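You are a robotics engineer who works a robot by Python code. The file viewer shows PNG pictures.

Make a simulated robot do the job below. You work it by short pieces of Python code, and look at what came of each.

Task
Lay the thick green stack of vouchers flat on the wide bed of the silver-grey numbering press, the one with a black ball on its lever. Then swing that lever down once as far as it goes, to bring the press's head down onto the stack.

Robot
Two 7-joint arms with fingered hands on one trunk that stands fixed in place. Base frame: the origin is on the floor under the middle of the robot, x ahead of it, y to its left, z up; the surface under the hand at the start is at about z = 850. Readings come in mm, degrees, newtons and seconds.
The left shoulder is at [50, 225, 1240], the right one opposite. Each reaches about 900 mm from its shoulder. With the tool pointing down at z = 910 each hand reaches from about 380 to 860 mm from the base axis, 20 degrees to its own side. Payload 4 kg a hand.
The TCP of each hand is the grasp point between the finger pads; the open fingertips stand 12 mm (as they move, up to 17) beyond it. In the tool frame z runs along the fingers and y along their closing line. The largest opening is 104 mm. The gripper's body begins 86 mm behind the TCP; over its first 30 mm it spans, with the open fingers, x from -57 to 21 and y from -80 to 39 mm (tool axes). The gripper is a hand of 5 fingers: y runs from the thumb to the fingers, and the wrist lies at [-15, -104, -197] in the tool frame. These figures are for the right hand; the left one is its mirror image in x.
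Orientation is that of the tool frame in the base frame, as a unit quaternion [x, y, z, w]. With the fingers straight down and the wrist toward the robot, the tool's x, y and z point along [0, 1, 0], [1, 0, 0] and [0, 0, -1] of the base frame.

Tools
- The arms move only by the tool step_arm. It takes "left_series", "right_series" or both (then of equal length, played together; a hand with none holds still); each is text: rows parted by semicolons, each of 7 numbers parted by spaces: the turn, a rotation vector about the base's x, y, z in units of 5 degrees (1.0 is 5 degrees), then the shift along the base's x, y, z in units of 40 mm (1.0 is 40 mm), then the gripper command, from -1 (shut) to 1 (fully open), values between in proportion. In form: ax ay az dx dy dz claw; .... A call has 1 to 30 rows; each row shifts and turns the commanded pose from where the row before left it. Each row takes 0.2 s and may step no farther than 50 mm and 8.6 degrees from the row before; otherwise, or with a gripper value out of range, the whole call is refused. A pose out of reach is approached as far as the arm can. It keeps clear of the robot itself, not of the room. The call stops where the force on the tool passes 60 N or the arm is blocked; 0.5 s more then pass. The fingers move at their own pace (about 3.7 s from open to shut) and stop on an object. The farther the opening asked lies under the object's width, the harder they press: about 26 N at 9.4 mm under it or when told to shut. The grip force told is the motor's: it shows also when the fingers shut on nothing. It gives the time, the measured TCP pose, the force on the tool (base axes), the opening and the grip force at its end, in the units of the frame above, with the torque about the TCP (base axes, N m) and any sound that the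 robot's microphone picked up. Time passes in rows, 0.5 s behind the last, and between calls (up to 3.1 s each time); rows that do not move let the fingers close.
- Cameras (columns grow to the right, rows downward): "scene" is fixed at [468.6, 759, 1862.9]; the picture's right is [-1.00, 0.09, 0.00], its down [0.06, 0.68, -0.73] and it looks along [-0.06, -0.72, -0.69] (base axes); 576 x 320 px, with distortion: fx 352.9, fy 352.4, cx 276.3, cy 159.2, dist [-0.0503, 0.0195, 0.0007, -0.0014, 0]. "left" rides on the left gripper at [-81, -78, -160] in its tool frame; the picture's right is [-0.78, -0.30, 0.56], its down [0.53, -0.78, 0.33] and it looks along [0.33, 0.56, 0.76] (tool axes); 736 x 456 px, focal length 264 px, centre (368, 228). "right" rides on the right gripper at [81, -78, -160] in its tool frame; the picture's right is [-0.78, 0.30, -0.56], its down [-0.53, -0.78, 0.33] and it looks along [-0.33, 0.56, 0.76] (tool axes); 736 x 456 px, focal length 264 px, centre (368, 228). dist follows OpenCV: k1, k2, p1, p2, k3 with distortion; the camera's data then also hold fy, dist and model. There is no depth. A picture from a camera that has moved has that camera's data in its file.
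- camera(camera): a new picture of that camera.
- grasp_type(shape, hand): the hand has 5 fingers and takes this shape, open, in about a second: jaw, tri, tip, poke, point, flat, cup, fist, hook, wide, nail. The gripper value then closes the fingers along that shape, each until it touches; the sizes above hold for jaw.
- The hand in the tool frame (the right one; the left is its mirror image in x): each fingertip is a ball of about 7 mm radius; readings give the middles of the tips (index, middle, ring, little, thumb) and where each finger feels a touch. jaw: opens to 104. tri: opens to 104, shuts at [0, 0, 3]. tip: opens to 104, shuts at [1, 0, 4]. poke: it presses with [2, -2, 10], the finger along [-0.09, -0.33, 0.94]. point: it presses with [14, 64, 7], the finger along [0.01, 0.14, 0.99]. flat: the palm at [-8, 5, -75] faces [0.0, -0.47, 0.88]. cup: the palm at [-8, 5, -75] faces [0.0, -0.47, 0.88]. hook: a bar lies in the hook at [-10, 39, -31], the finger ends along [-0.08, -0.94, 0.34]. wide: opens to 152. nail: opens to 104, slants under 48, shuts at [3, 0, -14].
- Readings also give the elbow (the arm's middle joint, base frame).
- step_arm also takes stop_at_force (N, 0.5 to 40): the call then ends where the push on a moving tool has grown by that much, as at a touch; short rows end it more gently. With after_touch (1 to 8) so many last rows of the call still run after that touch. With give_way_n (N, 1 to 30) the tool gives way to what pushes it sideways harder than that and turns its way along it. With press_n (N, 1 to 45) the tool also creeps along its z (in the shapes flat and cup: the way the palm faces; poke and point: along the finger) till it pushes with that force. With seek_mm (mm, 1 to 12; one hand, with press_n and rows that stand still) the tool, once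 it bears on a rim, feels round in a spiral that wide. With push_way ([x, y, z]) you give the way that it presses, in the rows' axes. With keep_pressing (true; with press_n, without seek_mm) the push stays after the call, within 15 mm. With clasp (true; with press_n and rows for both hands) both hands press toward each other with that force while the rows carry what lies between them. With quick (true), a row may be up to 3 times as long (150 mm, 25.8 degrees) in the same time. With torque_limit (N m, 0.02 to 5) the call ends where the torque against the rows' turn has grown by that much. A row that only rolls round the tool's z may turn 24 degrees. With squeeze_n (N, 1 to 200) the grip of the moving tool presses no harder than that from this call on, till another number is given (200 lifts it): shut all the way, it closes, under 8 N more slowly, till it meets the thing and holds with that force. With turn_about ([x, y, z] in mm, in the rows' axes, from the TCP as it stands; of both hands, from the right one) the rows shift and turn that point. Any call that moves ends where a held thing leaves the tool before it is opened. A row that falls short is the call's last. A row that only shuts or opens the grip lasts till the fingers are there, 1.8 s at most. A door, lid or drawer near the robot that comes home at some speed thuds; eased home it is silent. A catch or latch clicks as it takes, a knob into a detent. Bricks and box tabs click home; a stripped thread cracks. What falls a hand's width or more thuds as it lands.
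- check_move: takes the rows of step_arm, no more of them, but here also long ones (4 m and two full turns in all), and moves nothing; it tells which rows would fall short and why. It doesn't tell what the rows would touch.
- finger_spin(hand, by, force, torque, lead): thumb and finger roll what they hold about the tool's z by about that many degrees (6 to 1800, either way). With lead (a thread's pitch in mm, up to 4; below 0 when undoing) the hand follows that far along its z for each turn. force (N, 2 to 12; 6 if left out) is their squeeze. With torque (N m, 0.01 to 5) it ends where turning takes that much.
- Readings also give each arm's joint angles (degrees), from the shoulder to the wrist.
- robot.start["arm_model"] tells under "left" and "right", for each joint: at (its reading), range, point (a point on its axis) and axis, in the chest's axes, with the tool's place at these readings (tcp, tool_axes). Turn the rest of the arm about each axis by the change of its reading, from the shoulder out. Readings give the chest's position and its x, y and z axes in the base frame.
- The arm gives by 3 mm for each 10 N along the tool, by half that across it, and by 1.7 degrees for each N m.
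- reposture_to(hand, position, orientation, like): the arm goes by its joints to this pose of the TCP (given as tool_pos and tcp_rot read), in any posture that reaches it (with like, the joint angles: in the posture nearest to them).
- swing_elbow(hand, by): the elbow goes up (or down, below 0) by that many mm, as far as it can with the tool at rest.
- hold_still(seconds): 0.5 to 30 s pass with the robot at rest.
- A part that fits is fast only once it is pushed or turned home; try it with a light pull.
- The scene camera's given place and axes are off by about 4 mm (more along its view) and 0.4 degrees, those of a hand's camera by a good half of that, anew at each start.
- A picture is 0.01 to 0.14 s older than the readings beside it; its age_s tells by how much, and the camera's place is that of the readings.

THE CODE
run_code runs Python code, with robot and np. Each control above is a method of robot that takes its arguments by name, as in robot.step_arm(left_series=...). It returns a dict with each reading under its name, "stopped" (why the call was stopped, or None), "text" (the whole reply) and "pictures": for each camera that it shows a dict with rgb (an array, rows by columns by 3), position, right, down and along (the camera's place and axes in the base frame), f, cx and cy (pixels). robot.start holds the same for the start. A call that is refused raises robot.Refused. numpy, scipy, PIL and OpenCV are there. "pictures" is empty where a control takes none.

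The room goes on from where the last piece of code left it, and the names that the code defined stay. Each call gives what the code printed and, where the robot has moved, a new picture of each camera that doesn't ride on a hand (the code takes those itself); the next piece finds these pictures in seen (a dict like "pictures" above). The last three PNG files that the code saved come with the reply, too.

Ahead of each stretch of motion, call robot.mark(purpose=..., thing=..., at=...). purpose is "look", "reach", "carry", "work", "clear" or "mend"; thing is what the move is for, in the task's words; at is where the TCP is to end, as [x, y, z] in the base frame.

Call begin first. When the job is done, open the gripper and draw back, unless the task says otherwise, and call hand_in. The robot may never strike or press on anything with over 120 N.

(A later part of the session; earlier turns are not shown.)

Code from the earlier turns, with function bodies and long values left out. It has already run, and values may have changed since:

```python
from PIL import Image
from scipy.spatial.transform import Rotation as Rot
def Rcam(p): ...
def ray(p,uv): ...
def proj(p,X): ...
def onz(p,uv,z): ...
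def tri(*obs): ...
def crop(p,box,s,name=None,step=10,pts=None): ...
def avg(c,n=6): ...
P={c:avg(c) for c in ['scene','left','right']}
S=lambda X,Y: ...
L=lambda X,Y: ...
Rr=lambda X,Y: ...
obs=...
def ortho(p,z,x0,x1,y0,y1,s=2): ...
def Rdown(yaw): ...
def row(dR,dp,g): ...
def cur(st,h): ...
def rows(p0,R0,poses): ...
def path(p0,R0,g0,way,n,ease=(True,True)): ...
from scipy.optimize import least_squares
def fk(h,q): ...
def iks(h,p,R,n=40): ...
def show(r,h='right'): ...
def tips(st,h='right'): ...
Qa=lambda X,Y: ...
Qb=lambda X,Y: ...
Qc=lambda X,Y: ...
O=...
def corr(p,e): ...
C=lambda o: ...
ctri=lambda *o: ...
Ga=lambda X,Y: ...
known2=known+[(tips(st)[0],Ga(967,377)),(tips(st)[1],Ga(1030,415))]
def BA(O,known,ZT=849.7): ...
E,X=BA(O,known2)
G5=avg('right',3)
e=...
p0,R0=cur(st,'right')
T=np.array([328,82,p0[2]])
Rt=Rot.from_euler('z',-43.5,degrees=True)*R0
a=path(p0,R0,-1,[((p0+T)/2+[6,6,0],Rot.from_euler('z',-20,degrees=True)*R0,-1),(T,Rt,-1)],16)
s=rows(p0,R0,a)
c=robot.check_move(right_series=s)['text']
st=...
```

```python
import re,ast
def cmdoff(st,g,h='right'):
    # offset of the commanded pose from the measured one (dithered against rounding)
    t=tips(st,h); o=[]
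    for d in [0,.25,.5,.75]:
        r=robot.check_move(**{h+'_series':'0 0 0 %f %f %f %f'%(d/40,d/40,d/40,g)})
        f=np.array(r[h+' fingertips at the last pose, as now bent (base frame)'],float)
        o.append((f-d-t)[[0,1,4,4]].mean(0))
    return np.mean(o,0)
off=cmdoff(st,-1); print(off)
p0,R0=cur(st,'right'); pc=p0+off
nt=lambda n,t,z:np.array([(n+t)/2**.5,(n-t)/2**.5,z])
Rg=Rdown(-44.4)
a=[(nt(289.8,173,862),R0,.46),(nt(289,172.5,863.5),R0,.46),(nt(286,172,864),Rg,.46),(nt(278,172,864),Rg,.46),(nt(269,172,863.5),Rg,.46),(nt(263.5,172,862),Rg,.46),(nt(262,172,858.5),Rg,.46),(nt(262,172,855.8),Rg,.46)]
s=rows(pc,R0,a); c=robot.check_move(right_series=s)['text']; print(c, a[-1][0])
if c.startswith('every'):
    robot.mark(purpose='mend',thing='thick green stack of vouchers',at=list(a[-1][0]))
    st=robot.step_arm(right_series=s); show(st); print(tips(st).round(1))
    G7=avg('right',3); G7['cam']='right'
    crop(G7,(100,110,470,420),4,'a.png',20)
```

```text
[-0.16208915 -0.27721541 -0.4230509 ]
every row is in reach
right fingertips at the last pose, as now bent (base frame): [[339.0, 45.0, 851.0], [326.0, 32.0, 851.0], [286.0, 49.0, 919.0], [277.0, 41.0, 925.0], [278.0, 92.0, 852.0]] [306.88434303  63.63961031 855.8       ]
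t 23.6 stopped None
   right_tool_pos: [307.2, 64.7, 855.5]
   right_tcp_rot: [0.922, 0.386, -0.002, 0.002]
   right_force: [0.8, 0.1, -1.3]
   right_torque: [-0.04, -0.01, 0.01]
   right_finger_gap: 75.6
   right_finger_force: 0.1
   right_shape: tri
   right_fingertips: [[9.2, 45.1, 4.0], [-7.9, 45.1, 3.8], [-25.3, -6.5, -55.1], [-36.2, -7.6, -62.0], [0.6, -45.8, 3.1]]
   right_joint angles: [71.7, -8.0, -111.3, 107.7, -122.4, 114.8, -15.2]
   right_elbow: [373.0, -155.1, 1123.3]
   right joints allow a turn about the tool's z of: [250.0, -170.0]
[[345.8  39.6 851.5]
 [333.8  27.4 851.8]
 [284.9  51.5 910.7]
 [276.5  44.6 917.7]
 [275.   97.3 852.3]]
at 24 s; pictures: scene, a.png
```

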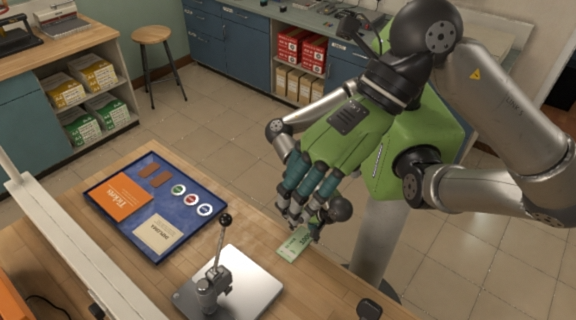

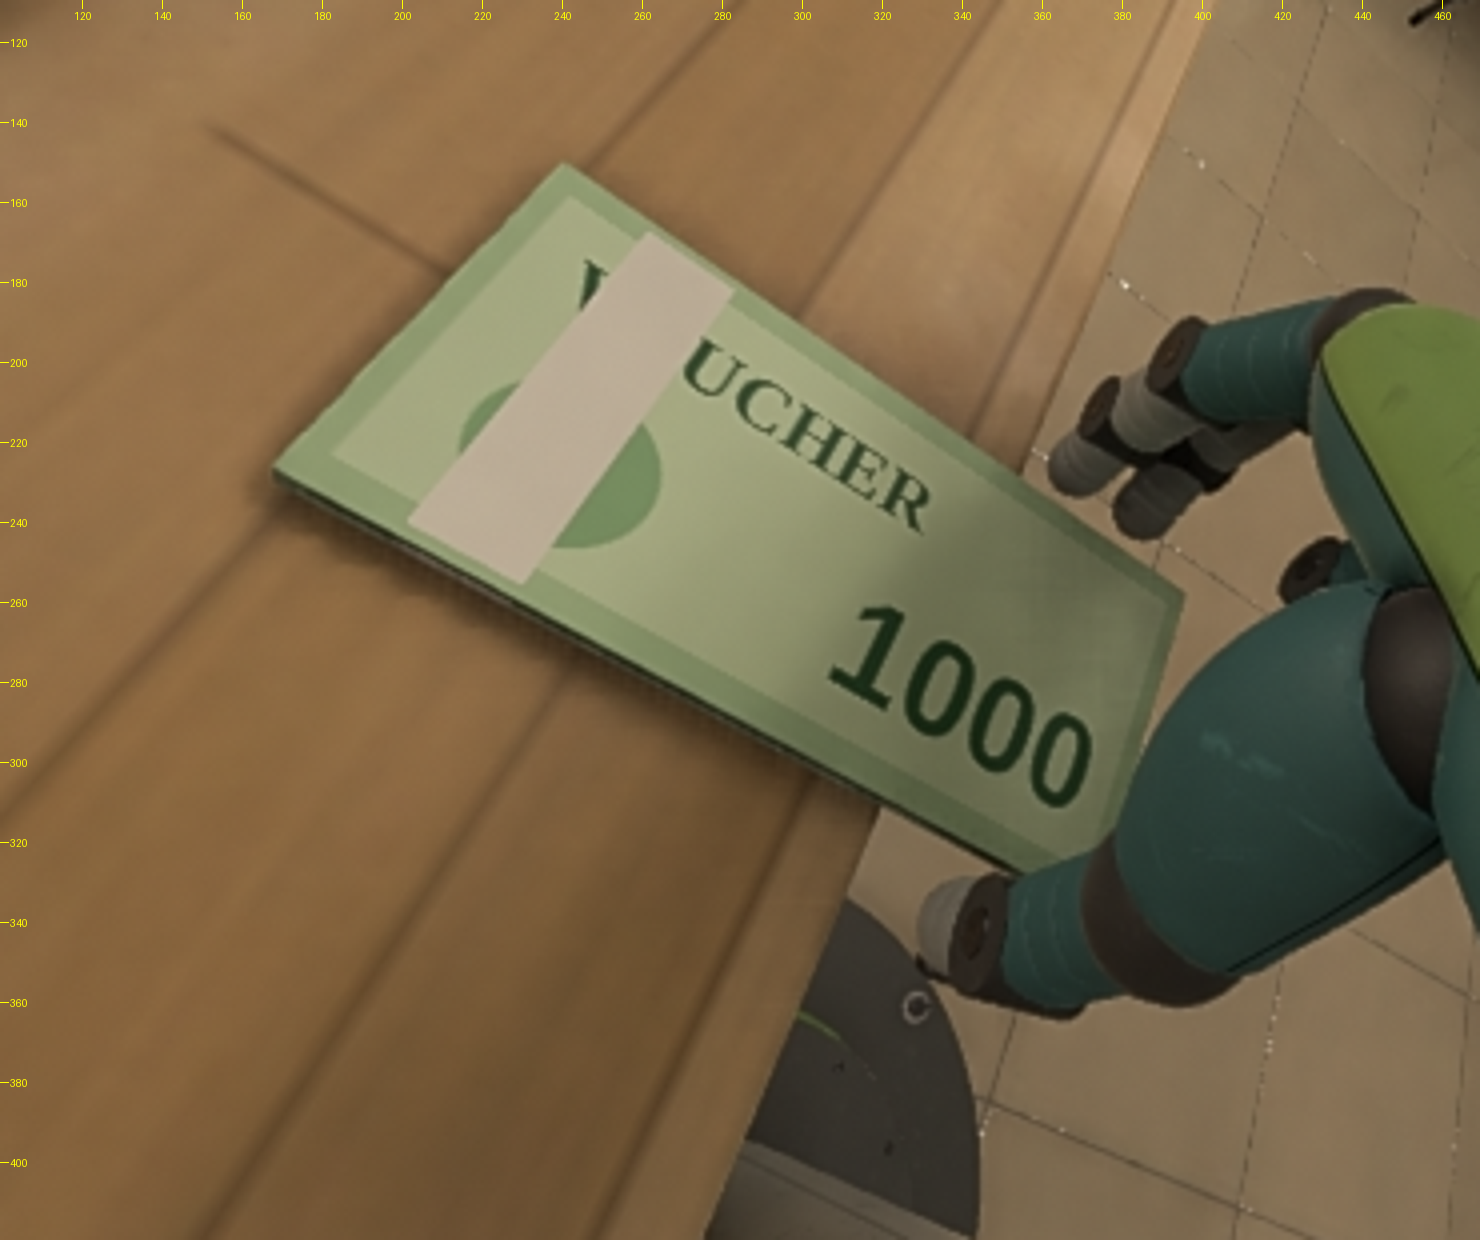

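```python
robot.mark(purpose='reach',thing='thick green stack of vouchers',at=[307,65,856])
st=robot.step_arm(right_series='0 0 0 0 0 0.005 -1; 0 0 0 0 0 0 -1; 0 0 0 0 0 0 -1',squeeze_n=14); show(st); print(tips(st).round(1))
G8=avg('right',3); G8['cam']='right'
crop(G8,(100,110,470,420),4,'a.png',20)
```

```text
t 25.4 stopped None
   right_tool_pos: [307.2, 64.8, 855.8]
   right_tcp_rot: [0.922, 0.386, -0.002, 0.002]
   right_force: [0.7, 0.3, 0.2]
   right_mean force: [-0.12, -0.09, -0.04]
   right_torque: [-0.03, -0.02, -0.03]
   right_finger_gap: 61.0
   right_finger_force: 13.6
   right_shape: tri
   right_fingertips: [[8.1, 37.8, 4.4], [-8.9, 38.0, 4.4], [-24.2, -7.0, -62.0], [-36.1, -7.2, -68.1], [0.0, -37.2, 3.4]]
   right_touch: [[8.4, 33.5, 4.6], [-9.3, 32.6, 3.9], -, -, [-0.2, -32.9, 3.2]]
   right_joint angles: [71.8, -8.0, -111.2, 107.7, -122.4, 114.8, -15.3]
   right_elbow: [373.0, -155.1, 1123.3]
   right joints allow a turn about the tool's z of: [250.0, -170.0]
[[339.8  44.  851.4]
 [328.   31.8 851.5]
 [285.4  52.8 917.9]
 [276.9  44.5 924.1]
 [280.7  90.9 852.3]]
at 25 s; pictures: scene, a.png
```

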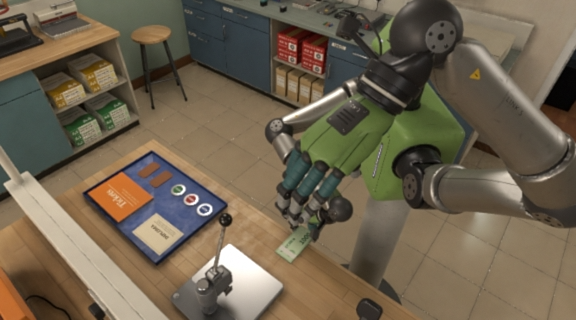

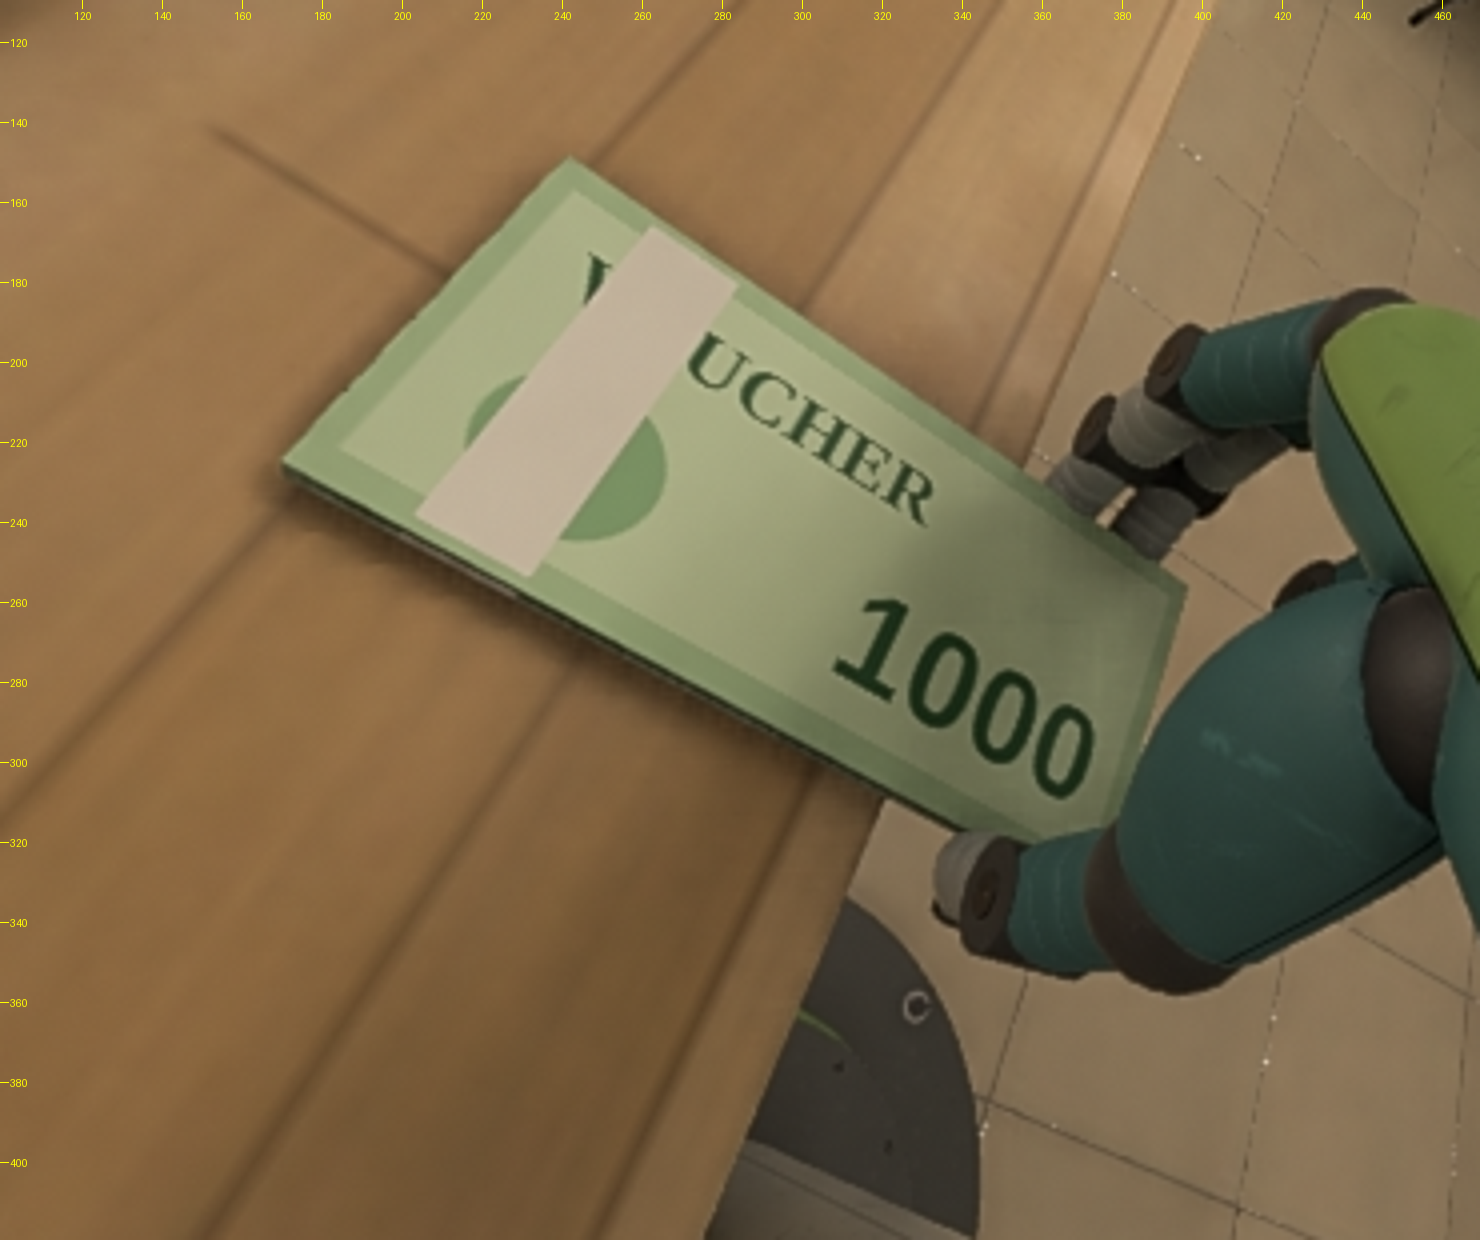

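```python
YAW=45.4; eD=np.array([np.cos(np.radians(YAW)),np.sin(np.radians(YAW)),0]); eL=np.array([-eD[1],eD[0],0]); eZ=np.array([0,0,1.])
dl=lambda d,l,z:eD*d+eL*l+eZ*z
todl=lambda X:np.array([np.dot(X,eD),np.dot(X,eL),np.dot(X,eZ)]).T.round(1)
p0,R0=cur(st,'right'); print(todl(p0))
a=[(p0+[0,0,3],R0,-1),(p0+[0,0,9],R0,-1)]+path(p0+[0,0,9],R0,-1,[(dl(272,-176,880),Rdown(-41),-1),(dl(315,-195,897),Rdown(-22),-1)],6,ease=(False,True))
b=path(a[-1][0],a[-1][1],-1,[(dl(420,-255,900),Rdown(28),-1),(dl(505,-276,892),Rdown(YAW),-1)],14)
c=robot.check_move(right_series=rows(p0,R0,a+b+[(dl(582,-276,887),Rdown(YAW),-1),(dl(582,-276,878),Rdown(YAW),-1)]))['text']; print(c)
if c.startswith('every'):
    robot.mark(purpose='carry',thing='thick green stack of vouchers',at=list(dl(582,-276,879)))
    st=robot.step_arm(right_series=rows(p0,R0,a)); show(st)
    G9=avg('right',3); G9['cam']='right'
    crop(G9,(100,110,470,420),4,'a.png',20)
```

```text
[ 261.8 -173.2  855.8]
every row is in reach
right fingertips at the last pose, as now bent (base frame): [[626.0, 252.0, 874.0], [638.0, 240.0, 874.0], [618.0, 197.0, 941.0], [626.0, 189.0, 946.0], [578.0, 192.0, 875.0]]
t 27.3 stopped None
   right_tool_pos: [359.4, 86.2, 897.3]
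   right_tcp_rot: [0.829, 0.559, -0.003, -0.001]
   right_force: [-0.4, 0.5, -1.4]
   right_torque: [-0.02, 0.0, -0.05]
   right_finger_gap: 60.8
   right_finger_force: 14.1
   right_shape: tri
   right_fingertips: [[8.1, 37.8, 4.4], [-8.9, 37.2, 3.8], [-24.7, -5.3, -64.3], [-36.5, -5.1, -70.0], [0.0, -37.2, 3.4]]
   right_touch: [[8.0, 33.0, 3.6], [-9.4, 32.8, 3.9], -, -, [-0.4, -33.4, 2.9]]
   right_joint angles: [72.1, -1.9, -102.8, 110.5, -136.9, 112.1, -46.8]
   right_elbow: [380.8, -193.9, 1126.0]
   right joints allow a turn about the tool's z of: [280.0, -120.0]
at 27 s; pictures: scene, a.png
```

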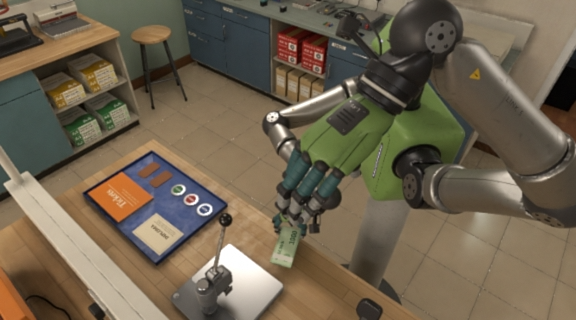

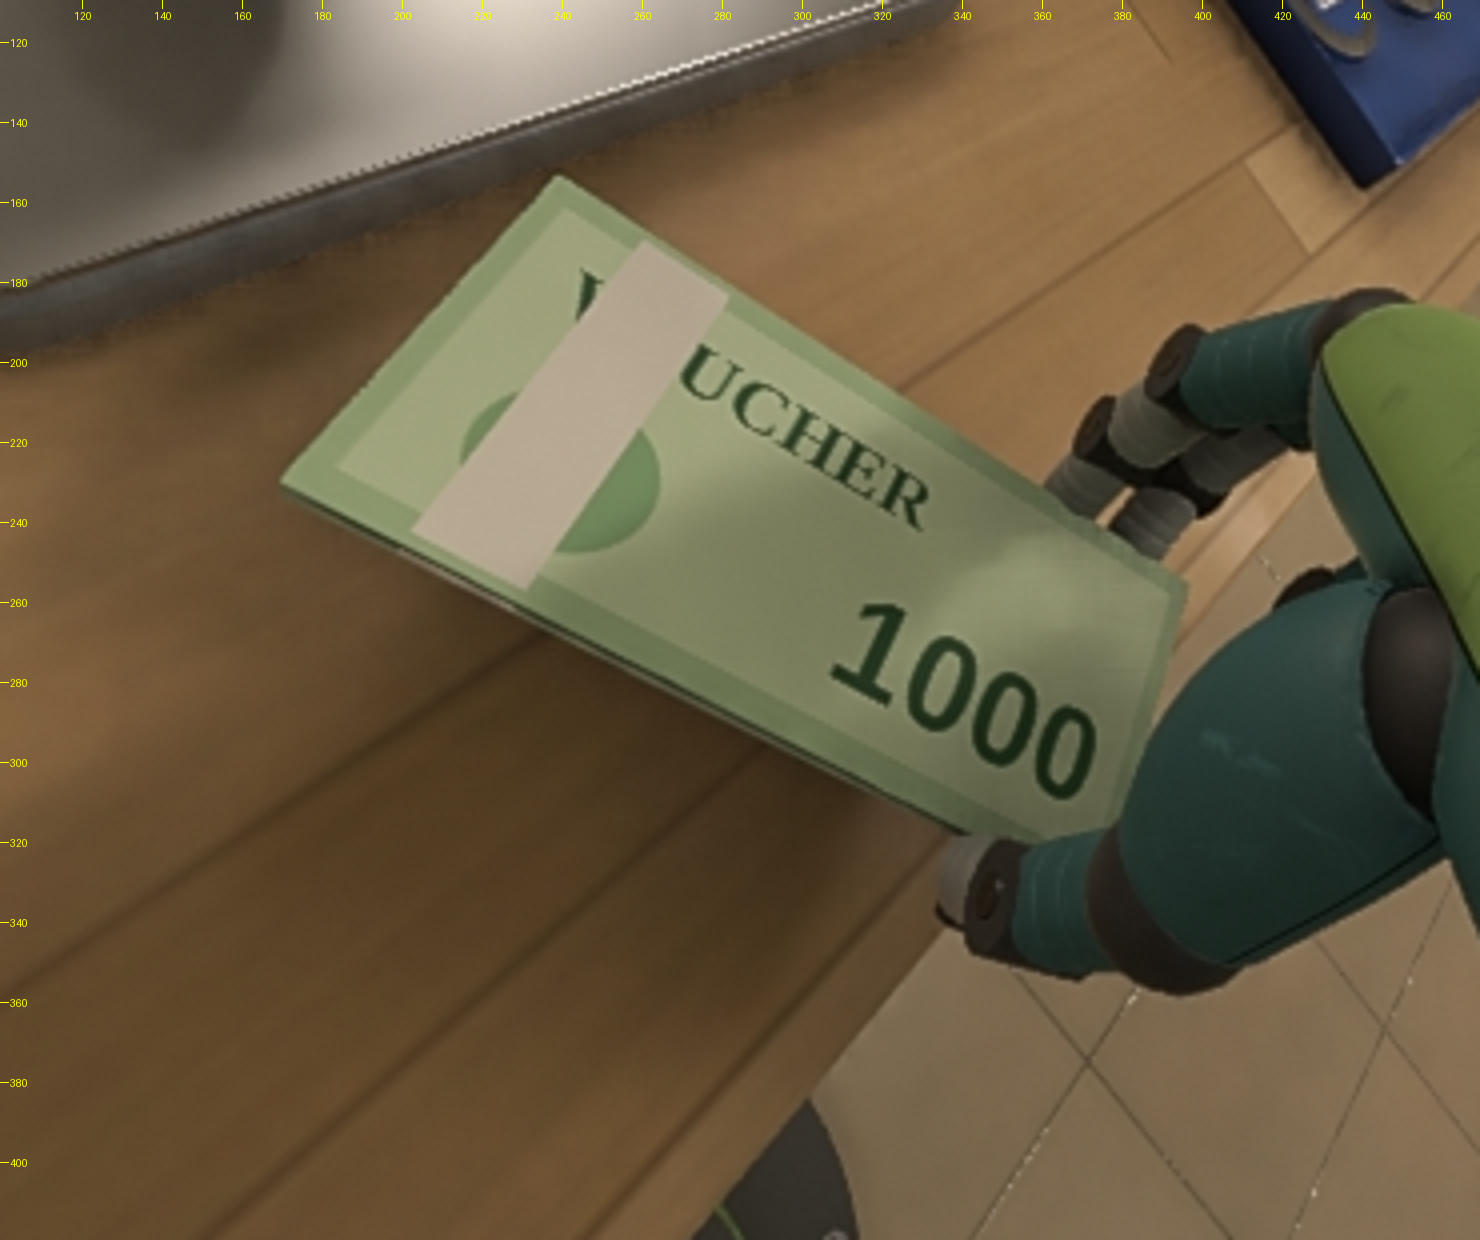

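```python
def stackfit(st,g,uvs):
    p,R=cur(st,'right'); g=corr(g,E['right'])
    M=np.array([[117,33,0],[117,-33,0],[-23,33,0]],float)
    def f(x):
        Xt=Rot.from_euler('zy',[x[2],x[3]],degrees=True).apply(M)+[x[0],x[1],0.8]
        return (proj(g,R.apply(Xt)+p)-uvs).ravel()
    s=least_squares(f,np.zeros(4)); return s.x.round(2),s.cost
cv=lambda pts:np.array(pts)/4+[99.5,109.5]
print(stackfit(st,G9,cv([[570,155],[279,461],[1190,587]])),stackfit(st,G9,cv([[559,173],[277,483],[1191,585]])))
p0,R0=cur(st,'right')
b=path(p0,R0,-1,[(dl(420,-255,902),Rdown(28),-1),(dl(505,-276,895),Rdown(YAW),-1)],13)
st=robot.step_arm(right_series=rows(p0,R0,b)); show(st); print(todl(cur(st,'right')[0]))
H=avg('right',3); H['cam']='right'
crop(H,(0,0,736,456),2,'a.png',50)
crop(H,(100,110,470,420),4,'b.png',20)
```

```text
(array([-0.63, -2.55,  0.48,  0.53]), np.float64(0.37089251532710726)) (array([-0.86, -2.61, -0.26, -1.35]), np.float64(0.5994196724211099))
t 30.4 stopped None
   right_tool_pos: [553.0, 165.4, 893.2]
   right_tcp_rot: [0.377, 0.926, 0.004, -0.002]
   right_force: [0.7, 0.0, 0.3]
   right_torque: [-0.03, -0.04, 0.03]
   right_finger_gap: 60.8
   right_finger_force: 14.6
   right_shape: tri
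   right_fingertips: [[8.1, 37.8, 4.4], [-8.9, 37.2, 3.8], [-24.7, -5.3, -64.3], [-36.5, -5.1, -70.0], [0.0, -37.2, 3.4]]
   right_touch: [[8.3, 32.9, 4.1], [-9.0, 32.9, 3.4], -, -, [-0.8, -32.7, 2.8]]
   right_joint angles: [86.0, 1.5, -110.7, 77.4, -118.5, 39.3, -131.0]
   right_elbow: [398.6, -216.3, 1208.5]
   right joints allow a turn about the tool's z of: [90.0, -20.0]
[ 506.1 -277.6  893.2]
at 30 s; pictures: scene, a.png, b.png
```

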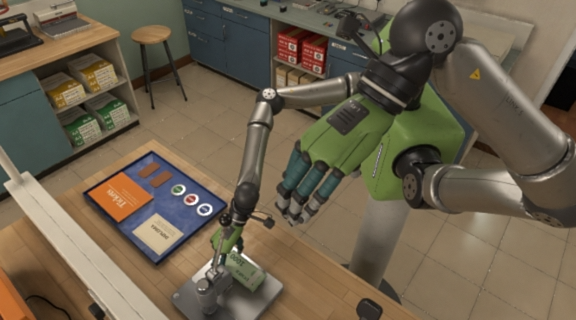

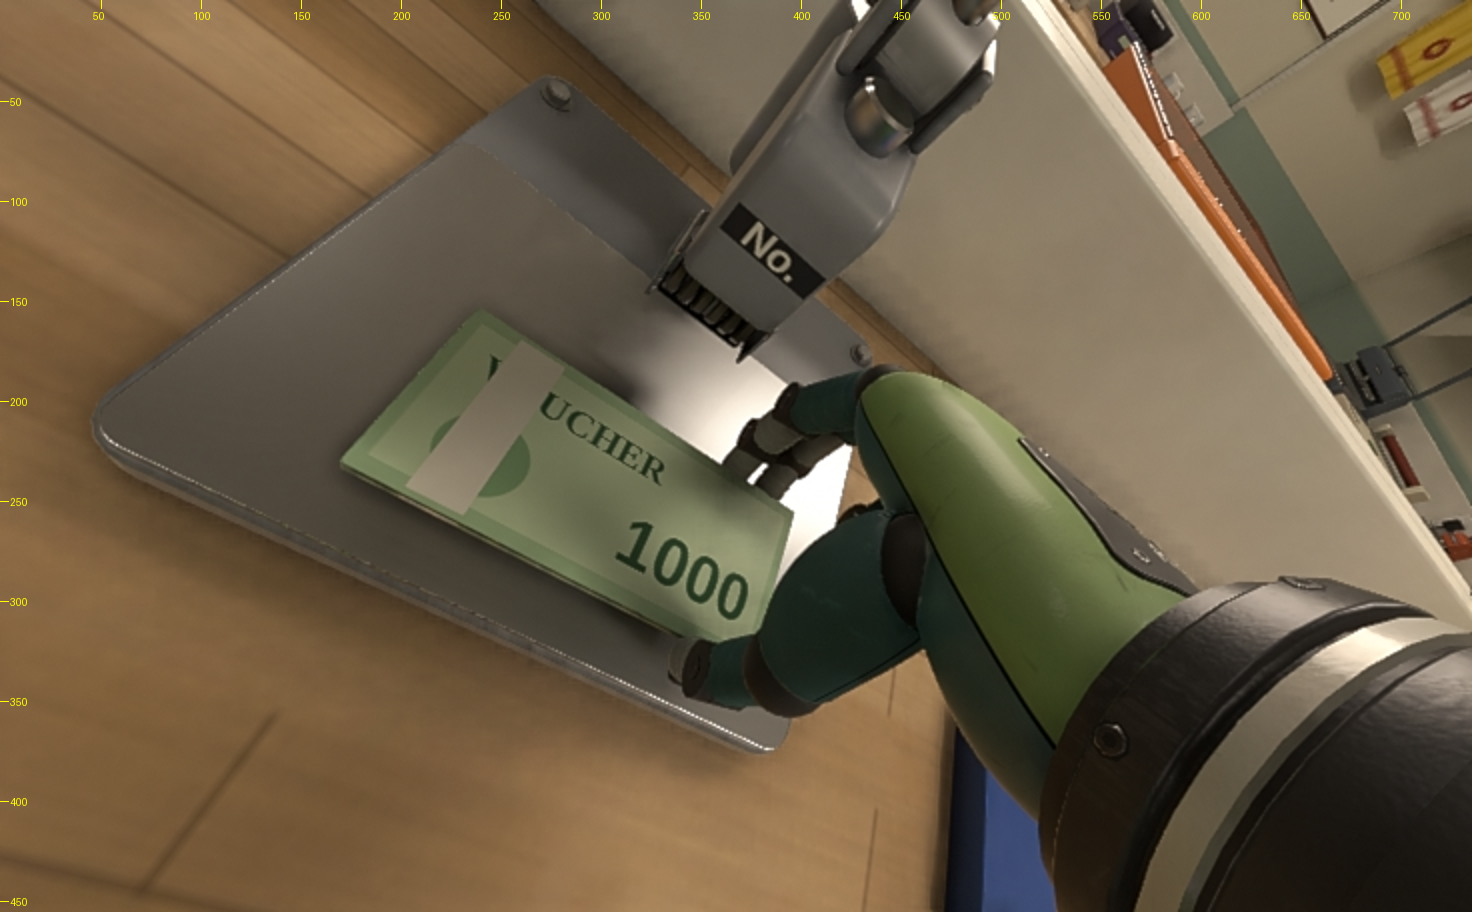

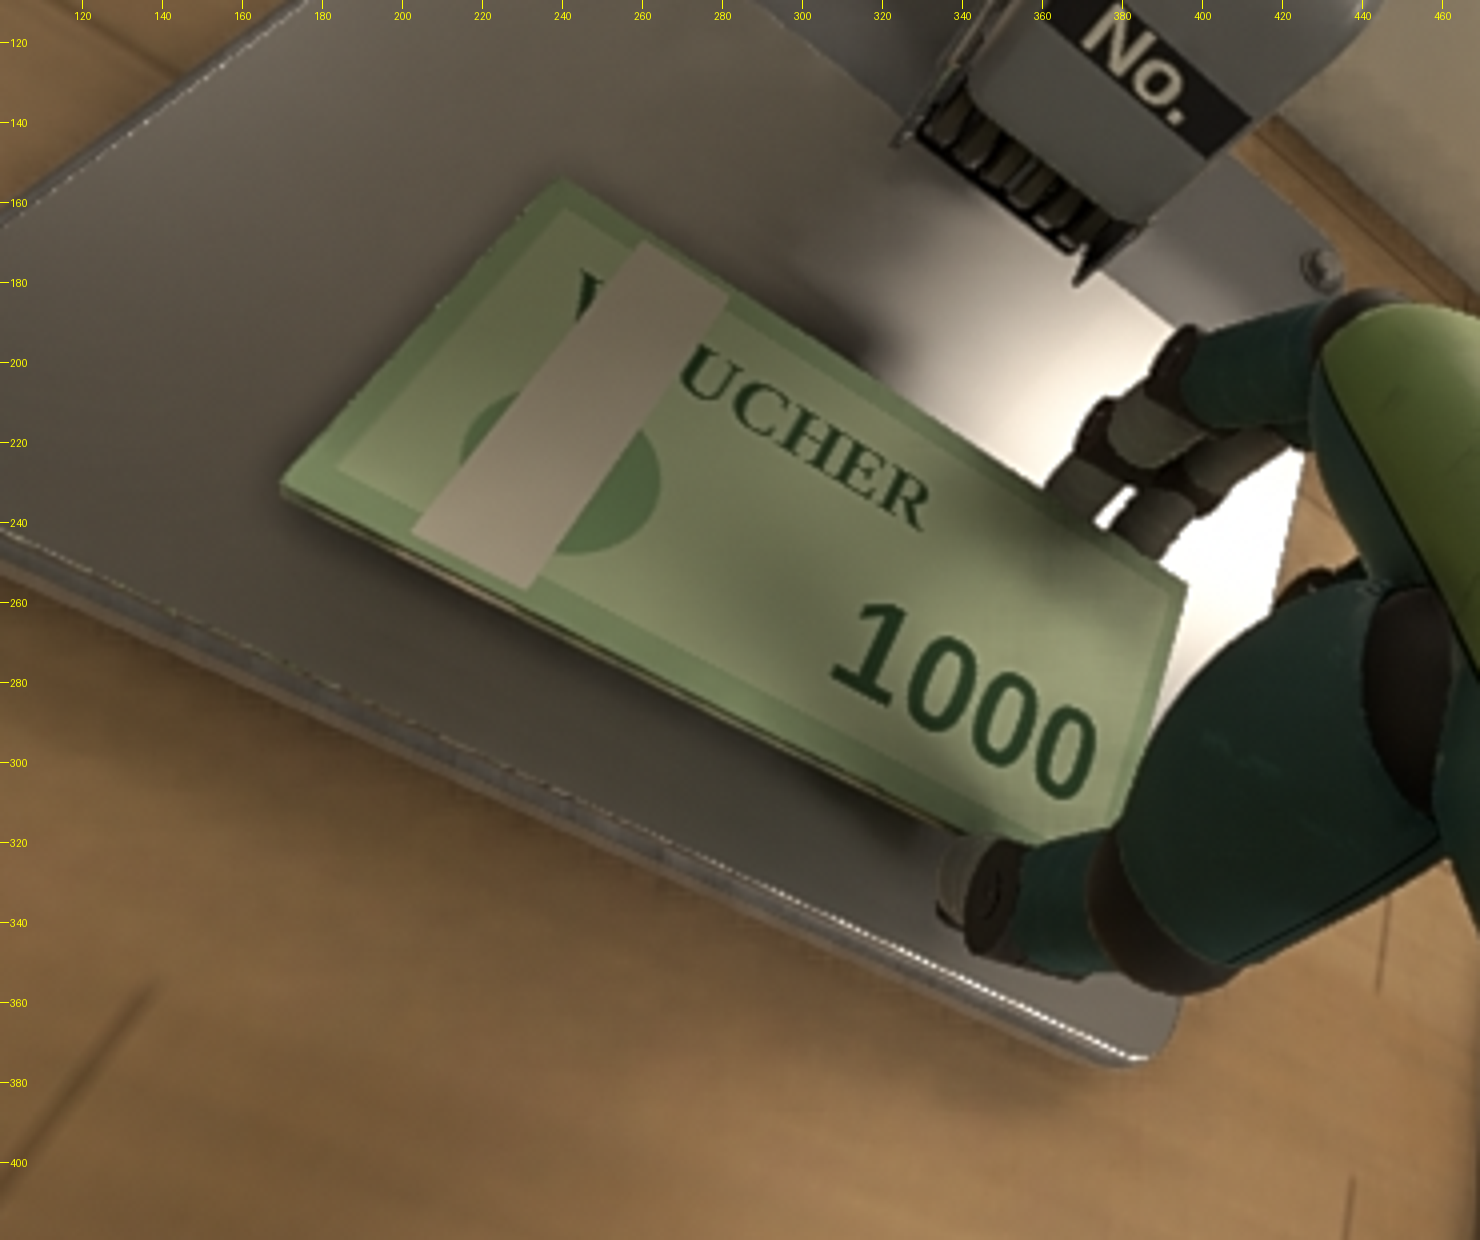

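```python
Ha=lambda X,Y:(H,(X/2-.5,Y/2-.5)); Hb=lambda X,Y:(H,(100+X/4-.5,110+Y/4-.5))
O['hL']=O['hL'][:3]+[Hb(894,148)];O['hR']=O['hR'][:2]+[Hb(1076,287)];O['screwR']=O['screwR'][:3]+[Hb(1319,263)]
O['screwL']=obs['screwL']+[Ha(557,91)]
O['lTL']=[Qc(1165,43),Ha(741,203)];O['lBL']=[Qc(1063,180),Ha(720,227)];O['lTR']=[Qc(1425,185),Hb(1253,118)];O['lBR']=[Qc(1320,317),Hb(1210,159)]
O['T5']=O['T5'][:4]+[Hb(157,985)];O['T6']=O['T6'][:2]+[Ha(142,893)]
E,X=BA(O,known2)
for k in ['hL','hR','lTL','lTR','lBL','lBR','screwL','screwR','ball','coltop']: print(k,todl(X[k]))
for nm,o in {'bedBL':[Qa(200,143),L(227,493),Ha(467,142)],'bedFL':[Qa(535,1020),L(568,738),Rr(682,568),Ha(100,430)],'bedFR':[Qa(1360,1025),L(963,353),S(555,350),Ha(776,746)]}.items():
    x,r=ctri(*o); print(nm,todl(x),r)
crop(H,(330,0,510,190),7,'a.png',10)
crop(P['left'],(535,185,645,255),13,'b.png',5)
crop(P['scene'],(185,255,245,320),18,'c.png',5)
```

```text
cost 63.2819220055307 {'scene': array([ 0.08,  0.12, -0.08,  1.42, -0.09,  8.68]), 'left': array([-0.16, -0.04,  0.01, -1.28, -0.24, -1.66]), 'right': array([ 0.03, -0.08, -0.01, -0.38, -1.02, -2.31])} zt,zs [849.6827316  854.84068415]
TL [295.9 280.8 854.8]
TR [292.6 140.7 854.8]
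BR [227.  142.  854.8]
BL [229.7 282.2 854.8]
ball [ 539.7  231.6 1178.9]
screwR [714.1 257.8 869.6]
coltop [ 613.   306.  1016.4]
hL [547.6 269.7 905. ]
hR [579.7 238.7 904.6]
screwL [562.  406.5 871.2]
lTL [544.2 258.3 966.9]
lBL [543.8 258.6 956.3]
lTR [567.9 234.8 967.1]
lBR [569.1 234.9 955.7]
hL [ 576.5 -200.5  905. ]
hR [ 577.  -245.2  904.6]
lTL [ 566.  -206.1  966.9]
lTR [ 566.  -239.5  967.1]
lBL [ 565.9 -205.7  956.3]
lBR [ 566.9 -240.2  955.7]
screwL [ 684.1 -114.7  871.2]
screwR [ 685.  -327.5  869.6]
ball [ 543.9 -221.6 1178.9]
coltop [ 648.3 -221.6 1016.4]
bedBL [ 621.  -110.2  868.4] [1.0, 3.1, 2.5]
bedFL [ 459.3 -109.3  867.6] [0.7, 1.0, 0.8, 0.5]
bedFR [ 459.1 -332.4  870. ] [1.2, 1.5, 1.2, 0.8]
at 30 s; pictures: a.png, b.png, c.png
```

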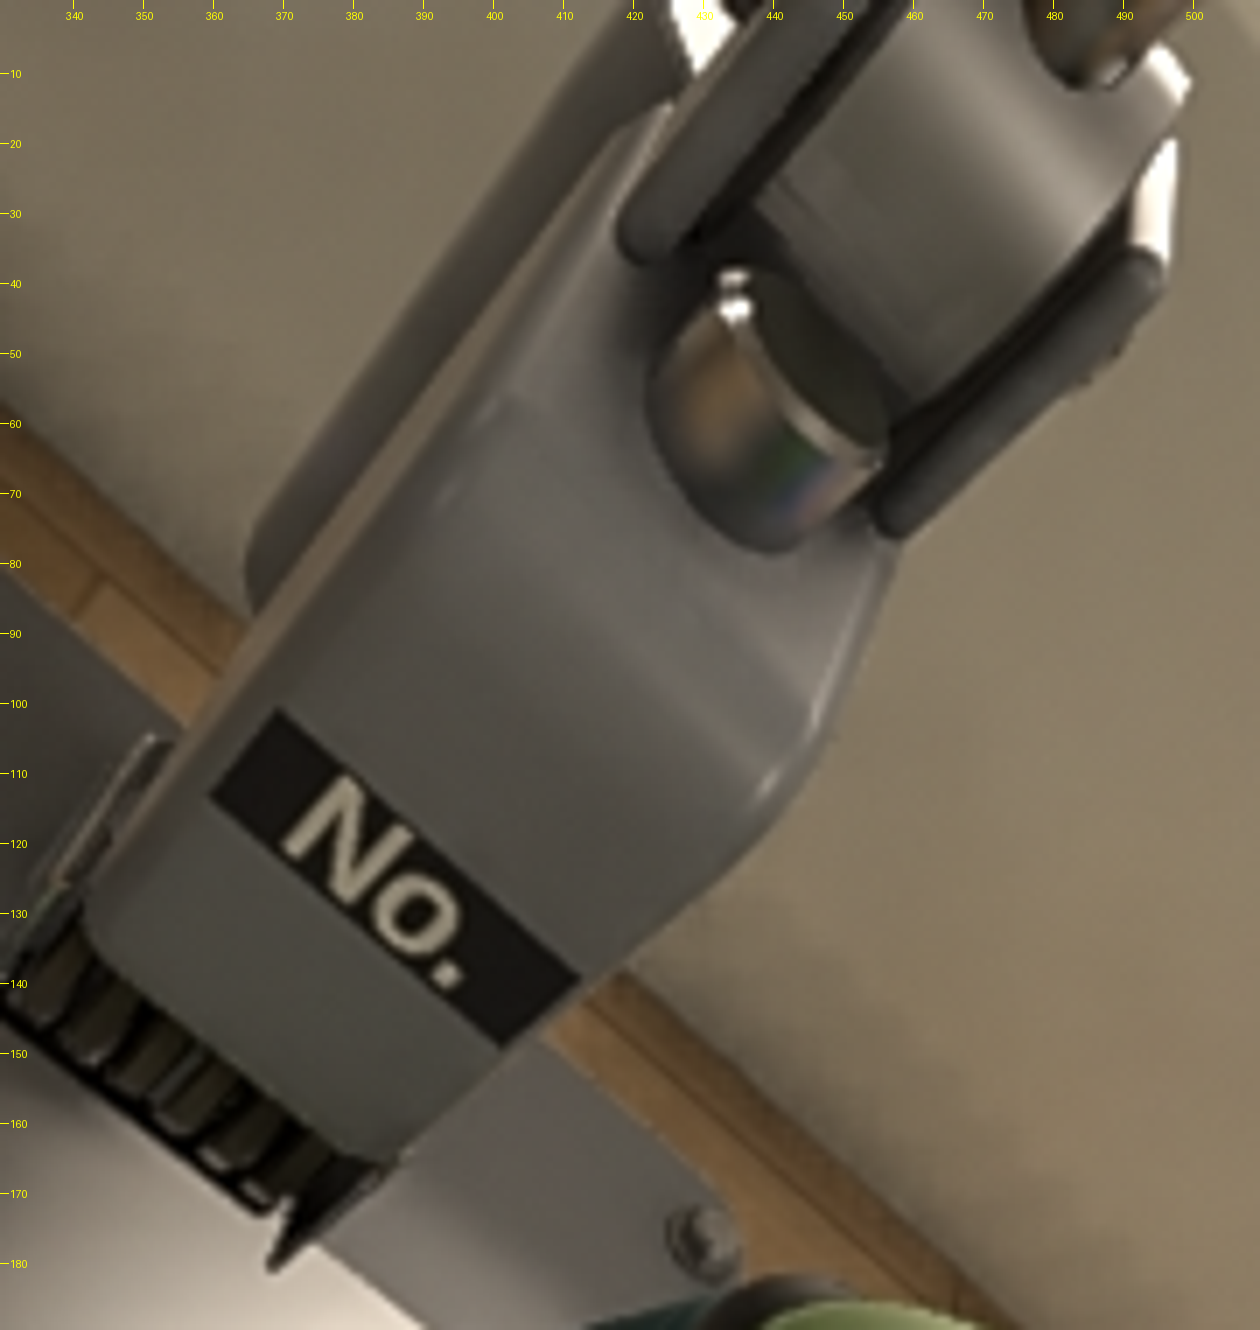

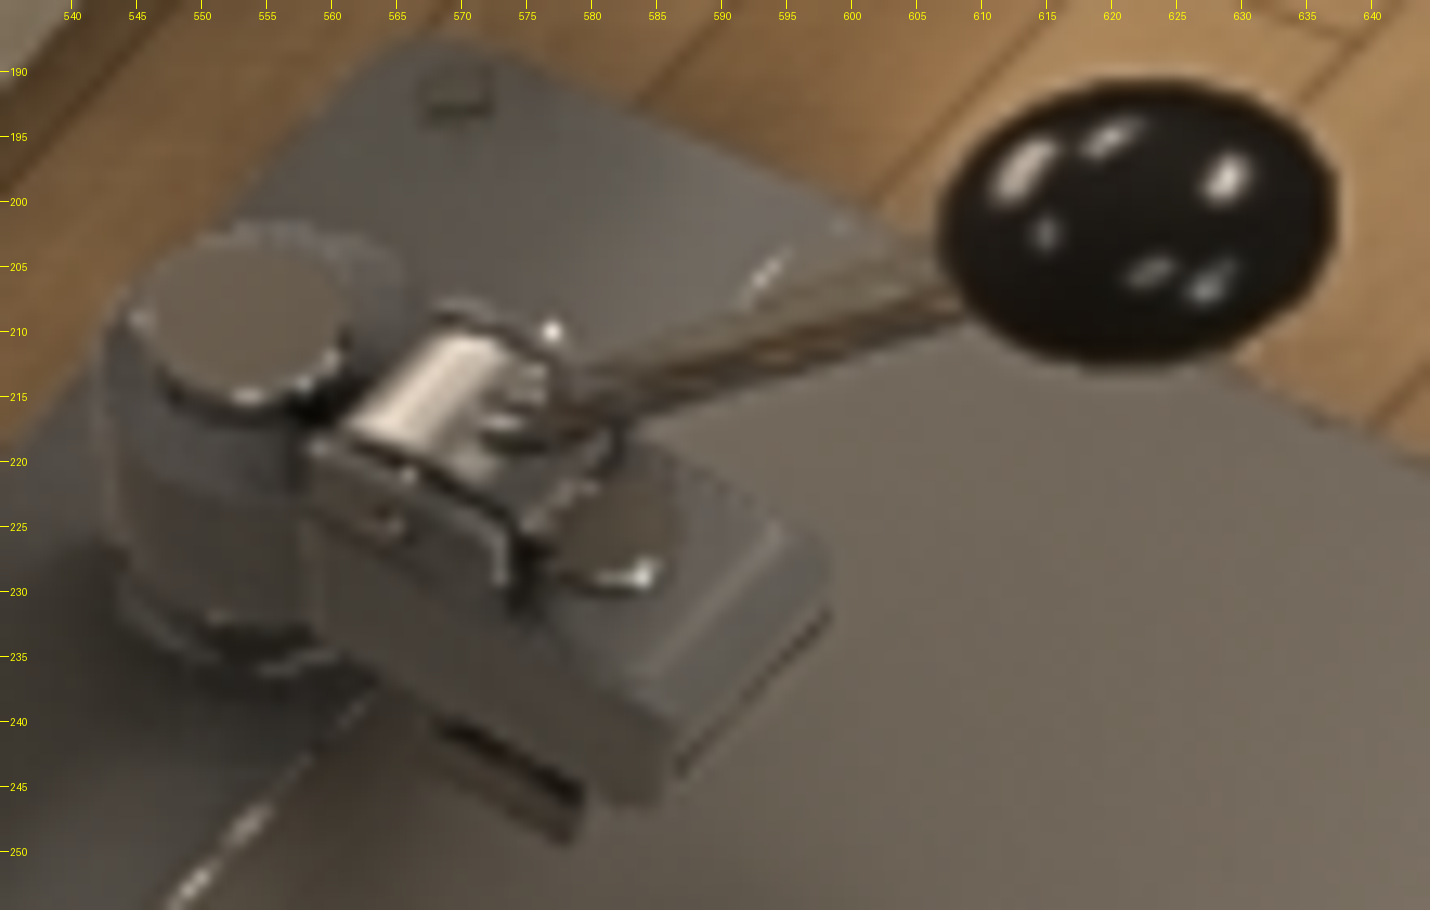

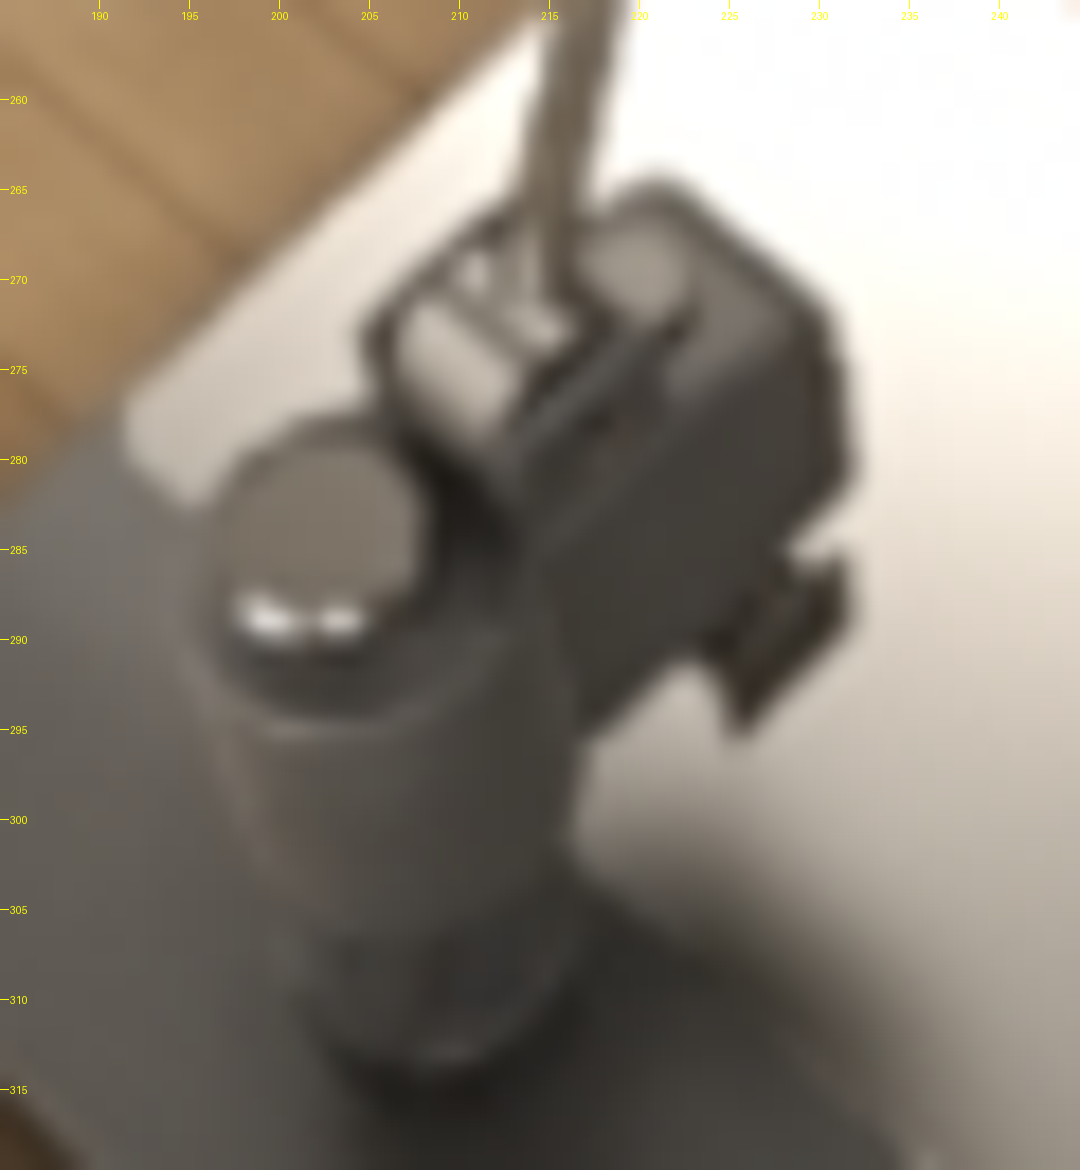

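```python
off=cmdoff(st,-1); print(off)
p0,R0=cur(st,'right'); pc=p0+off*.5
Rp=Rdown(YAW)
a=path(pc,R0,-1,[(dl(535,-276.5,888.5),Rp,-1),(dl(583,-276.5,887),Rp,-1)],16,ease=(False,False))+[(dl(585,-276.5,z),Rp,-1) for z in [884.5,882.5,881,879.5,878,876.5,875]]
robot.mark(purpose='carry',thing='thick green stack of vouchers',at=list(dl(585,-276.5,881)))
st=robot.step_arm(right_series=rows(pc,R0,a),stop_at_force=3); show(st); print(todl(cur(st,'right')[0]))
H2=avg('right',3); H2['cam']='right'
crop(H2,(0,0,736,456),2,'a.png',50)
```

```text
[-1.37031679 -0.08859806  1.48780912]
t 35.2 stopped stopped in row 21 (right hand): the force on the tool changed by as much as was asked; the commanded pose now lies on the row's line, as far along as the tool got
   right_tool_pos: [606.7, 223.3, 881.2]
   right_tcp_rot: [0.381, 0.924, 0.001, -0.002]
   right_force: [0.5, -0.8, 1.8]
   right_torque: [-0.04, 0.0, -0.01]
   right_finger_gap: 58.2
   right_finger_force: 14.0
   right_shape: tri
   right_fingertips: [[8.4, 37.3, 3.9], [-8.9, 37.2, 3.8], [-24.7, -5.3, -64.3], [-36.5, -5.1, -70.0], [0.0, -37.2, 3.4]]
   right_touch: [[7.5, 32.9, 4.2], [-9.2, 32.6, 3.8], -, -, [0.0, -33.4, 4.1]]
   right_joint angles: [73.8, -11.0, -93.7, 49.4, -116.2, 44.4, -156.0]
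   right_elbow: [374.6, -137.8, 1142.5]
   right joints allow a turn about the tool's z of: [40.0, 0.0]
   stopped in row 21 (right hand): the force on the tool changed by as much as was asked; the commanded pose now lies on the row's line, as far along as the tool got
[ 585.  -275.2  881.2]
at 35 s; pictures: scene, a.png
```

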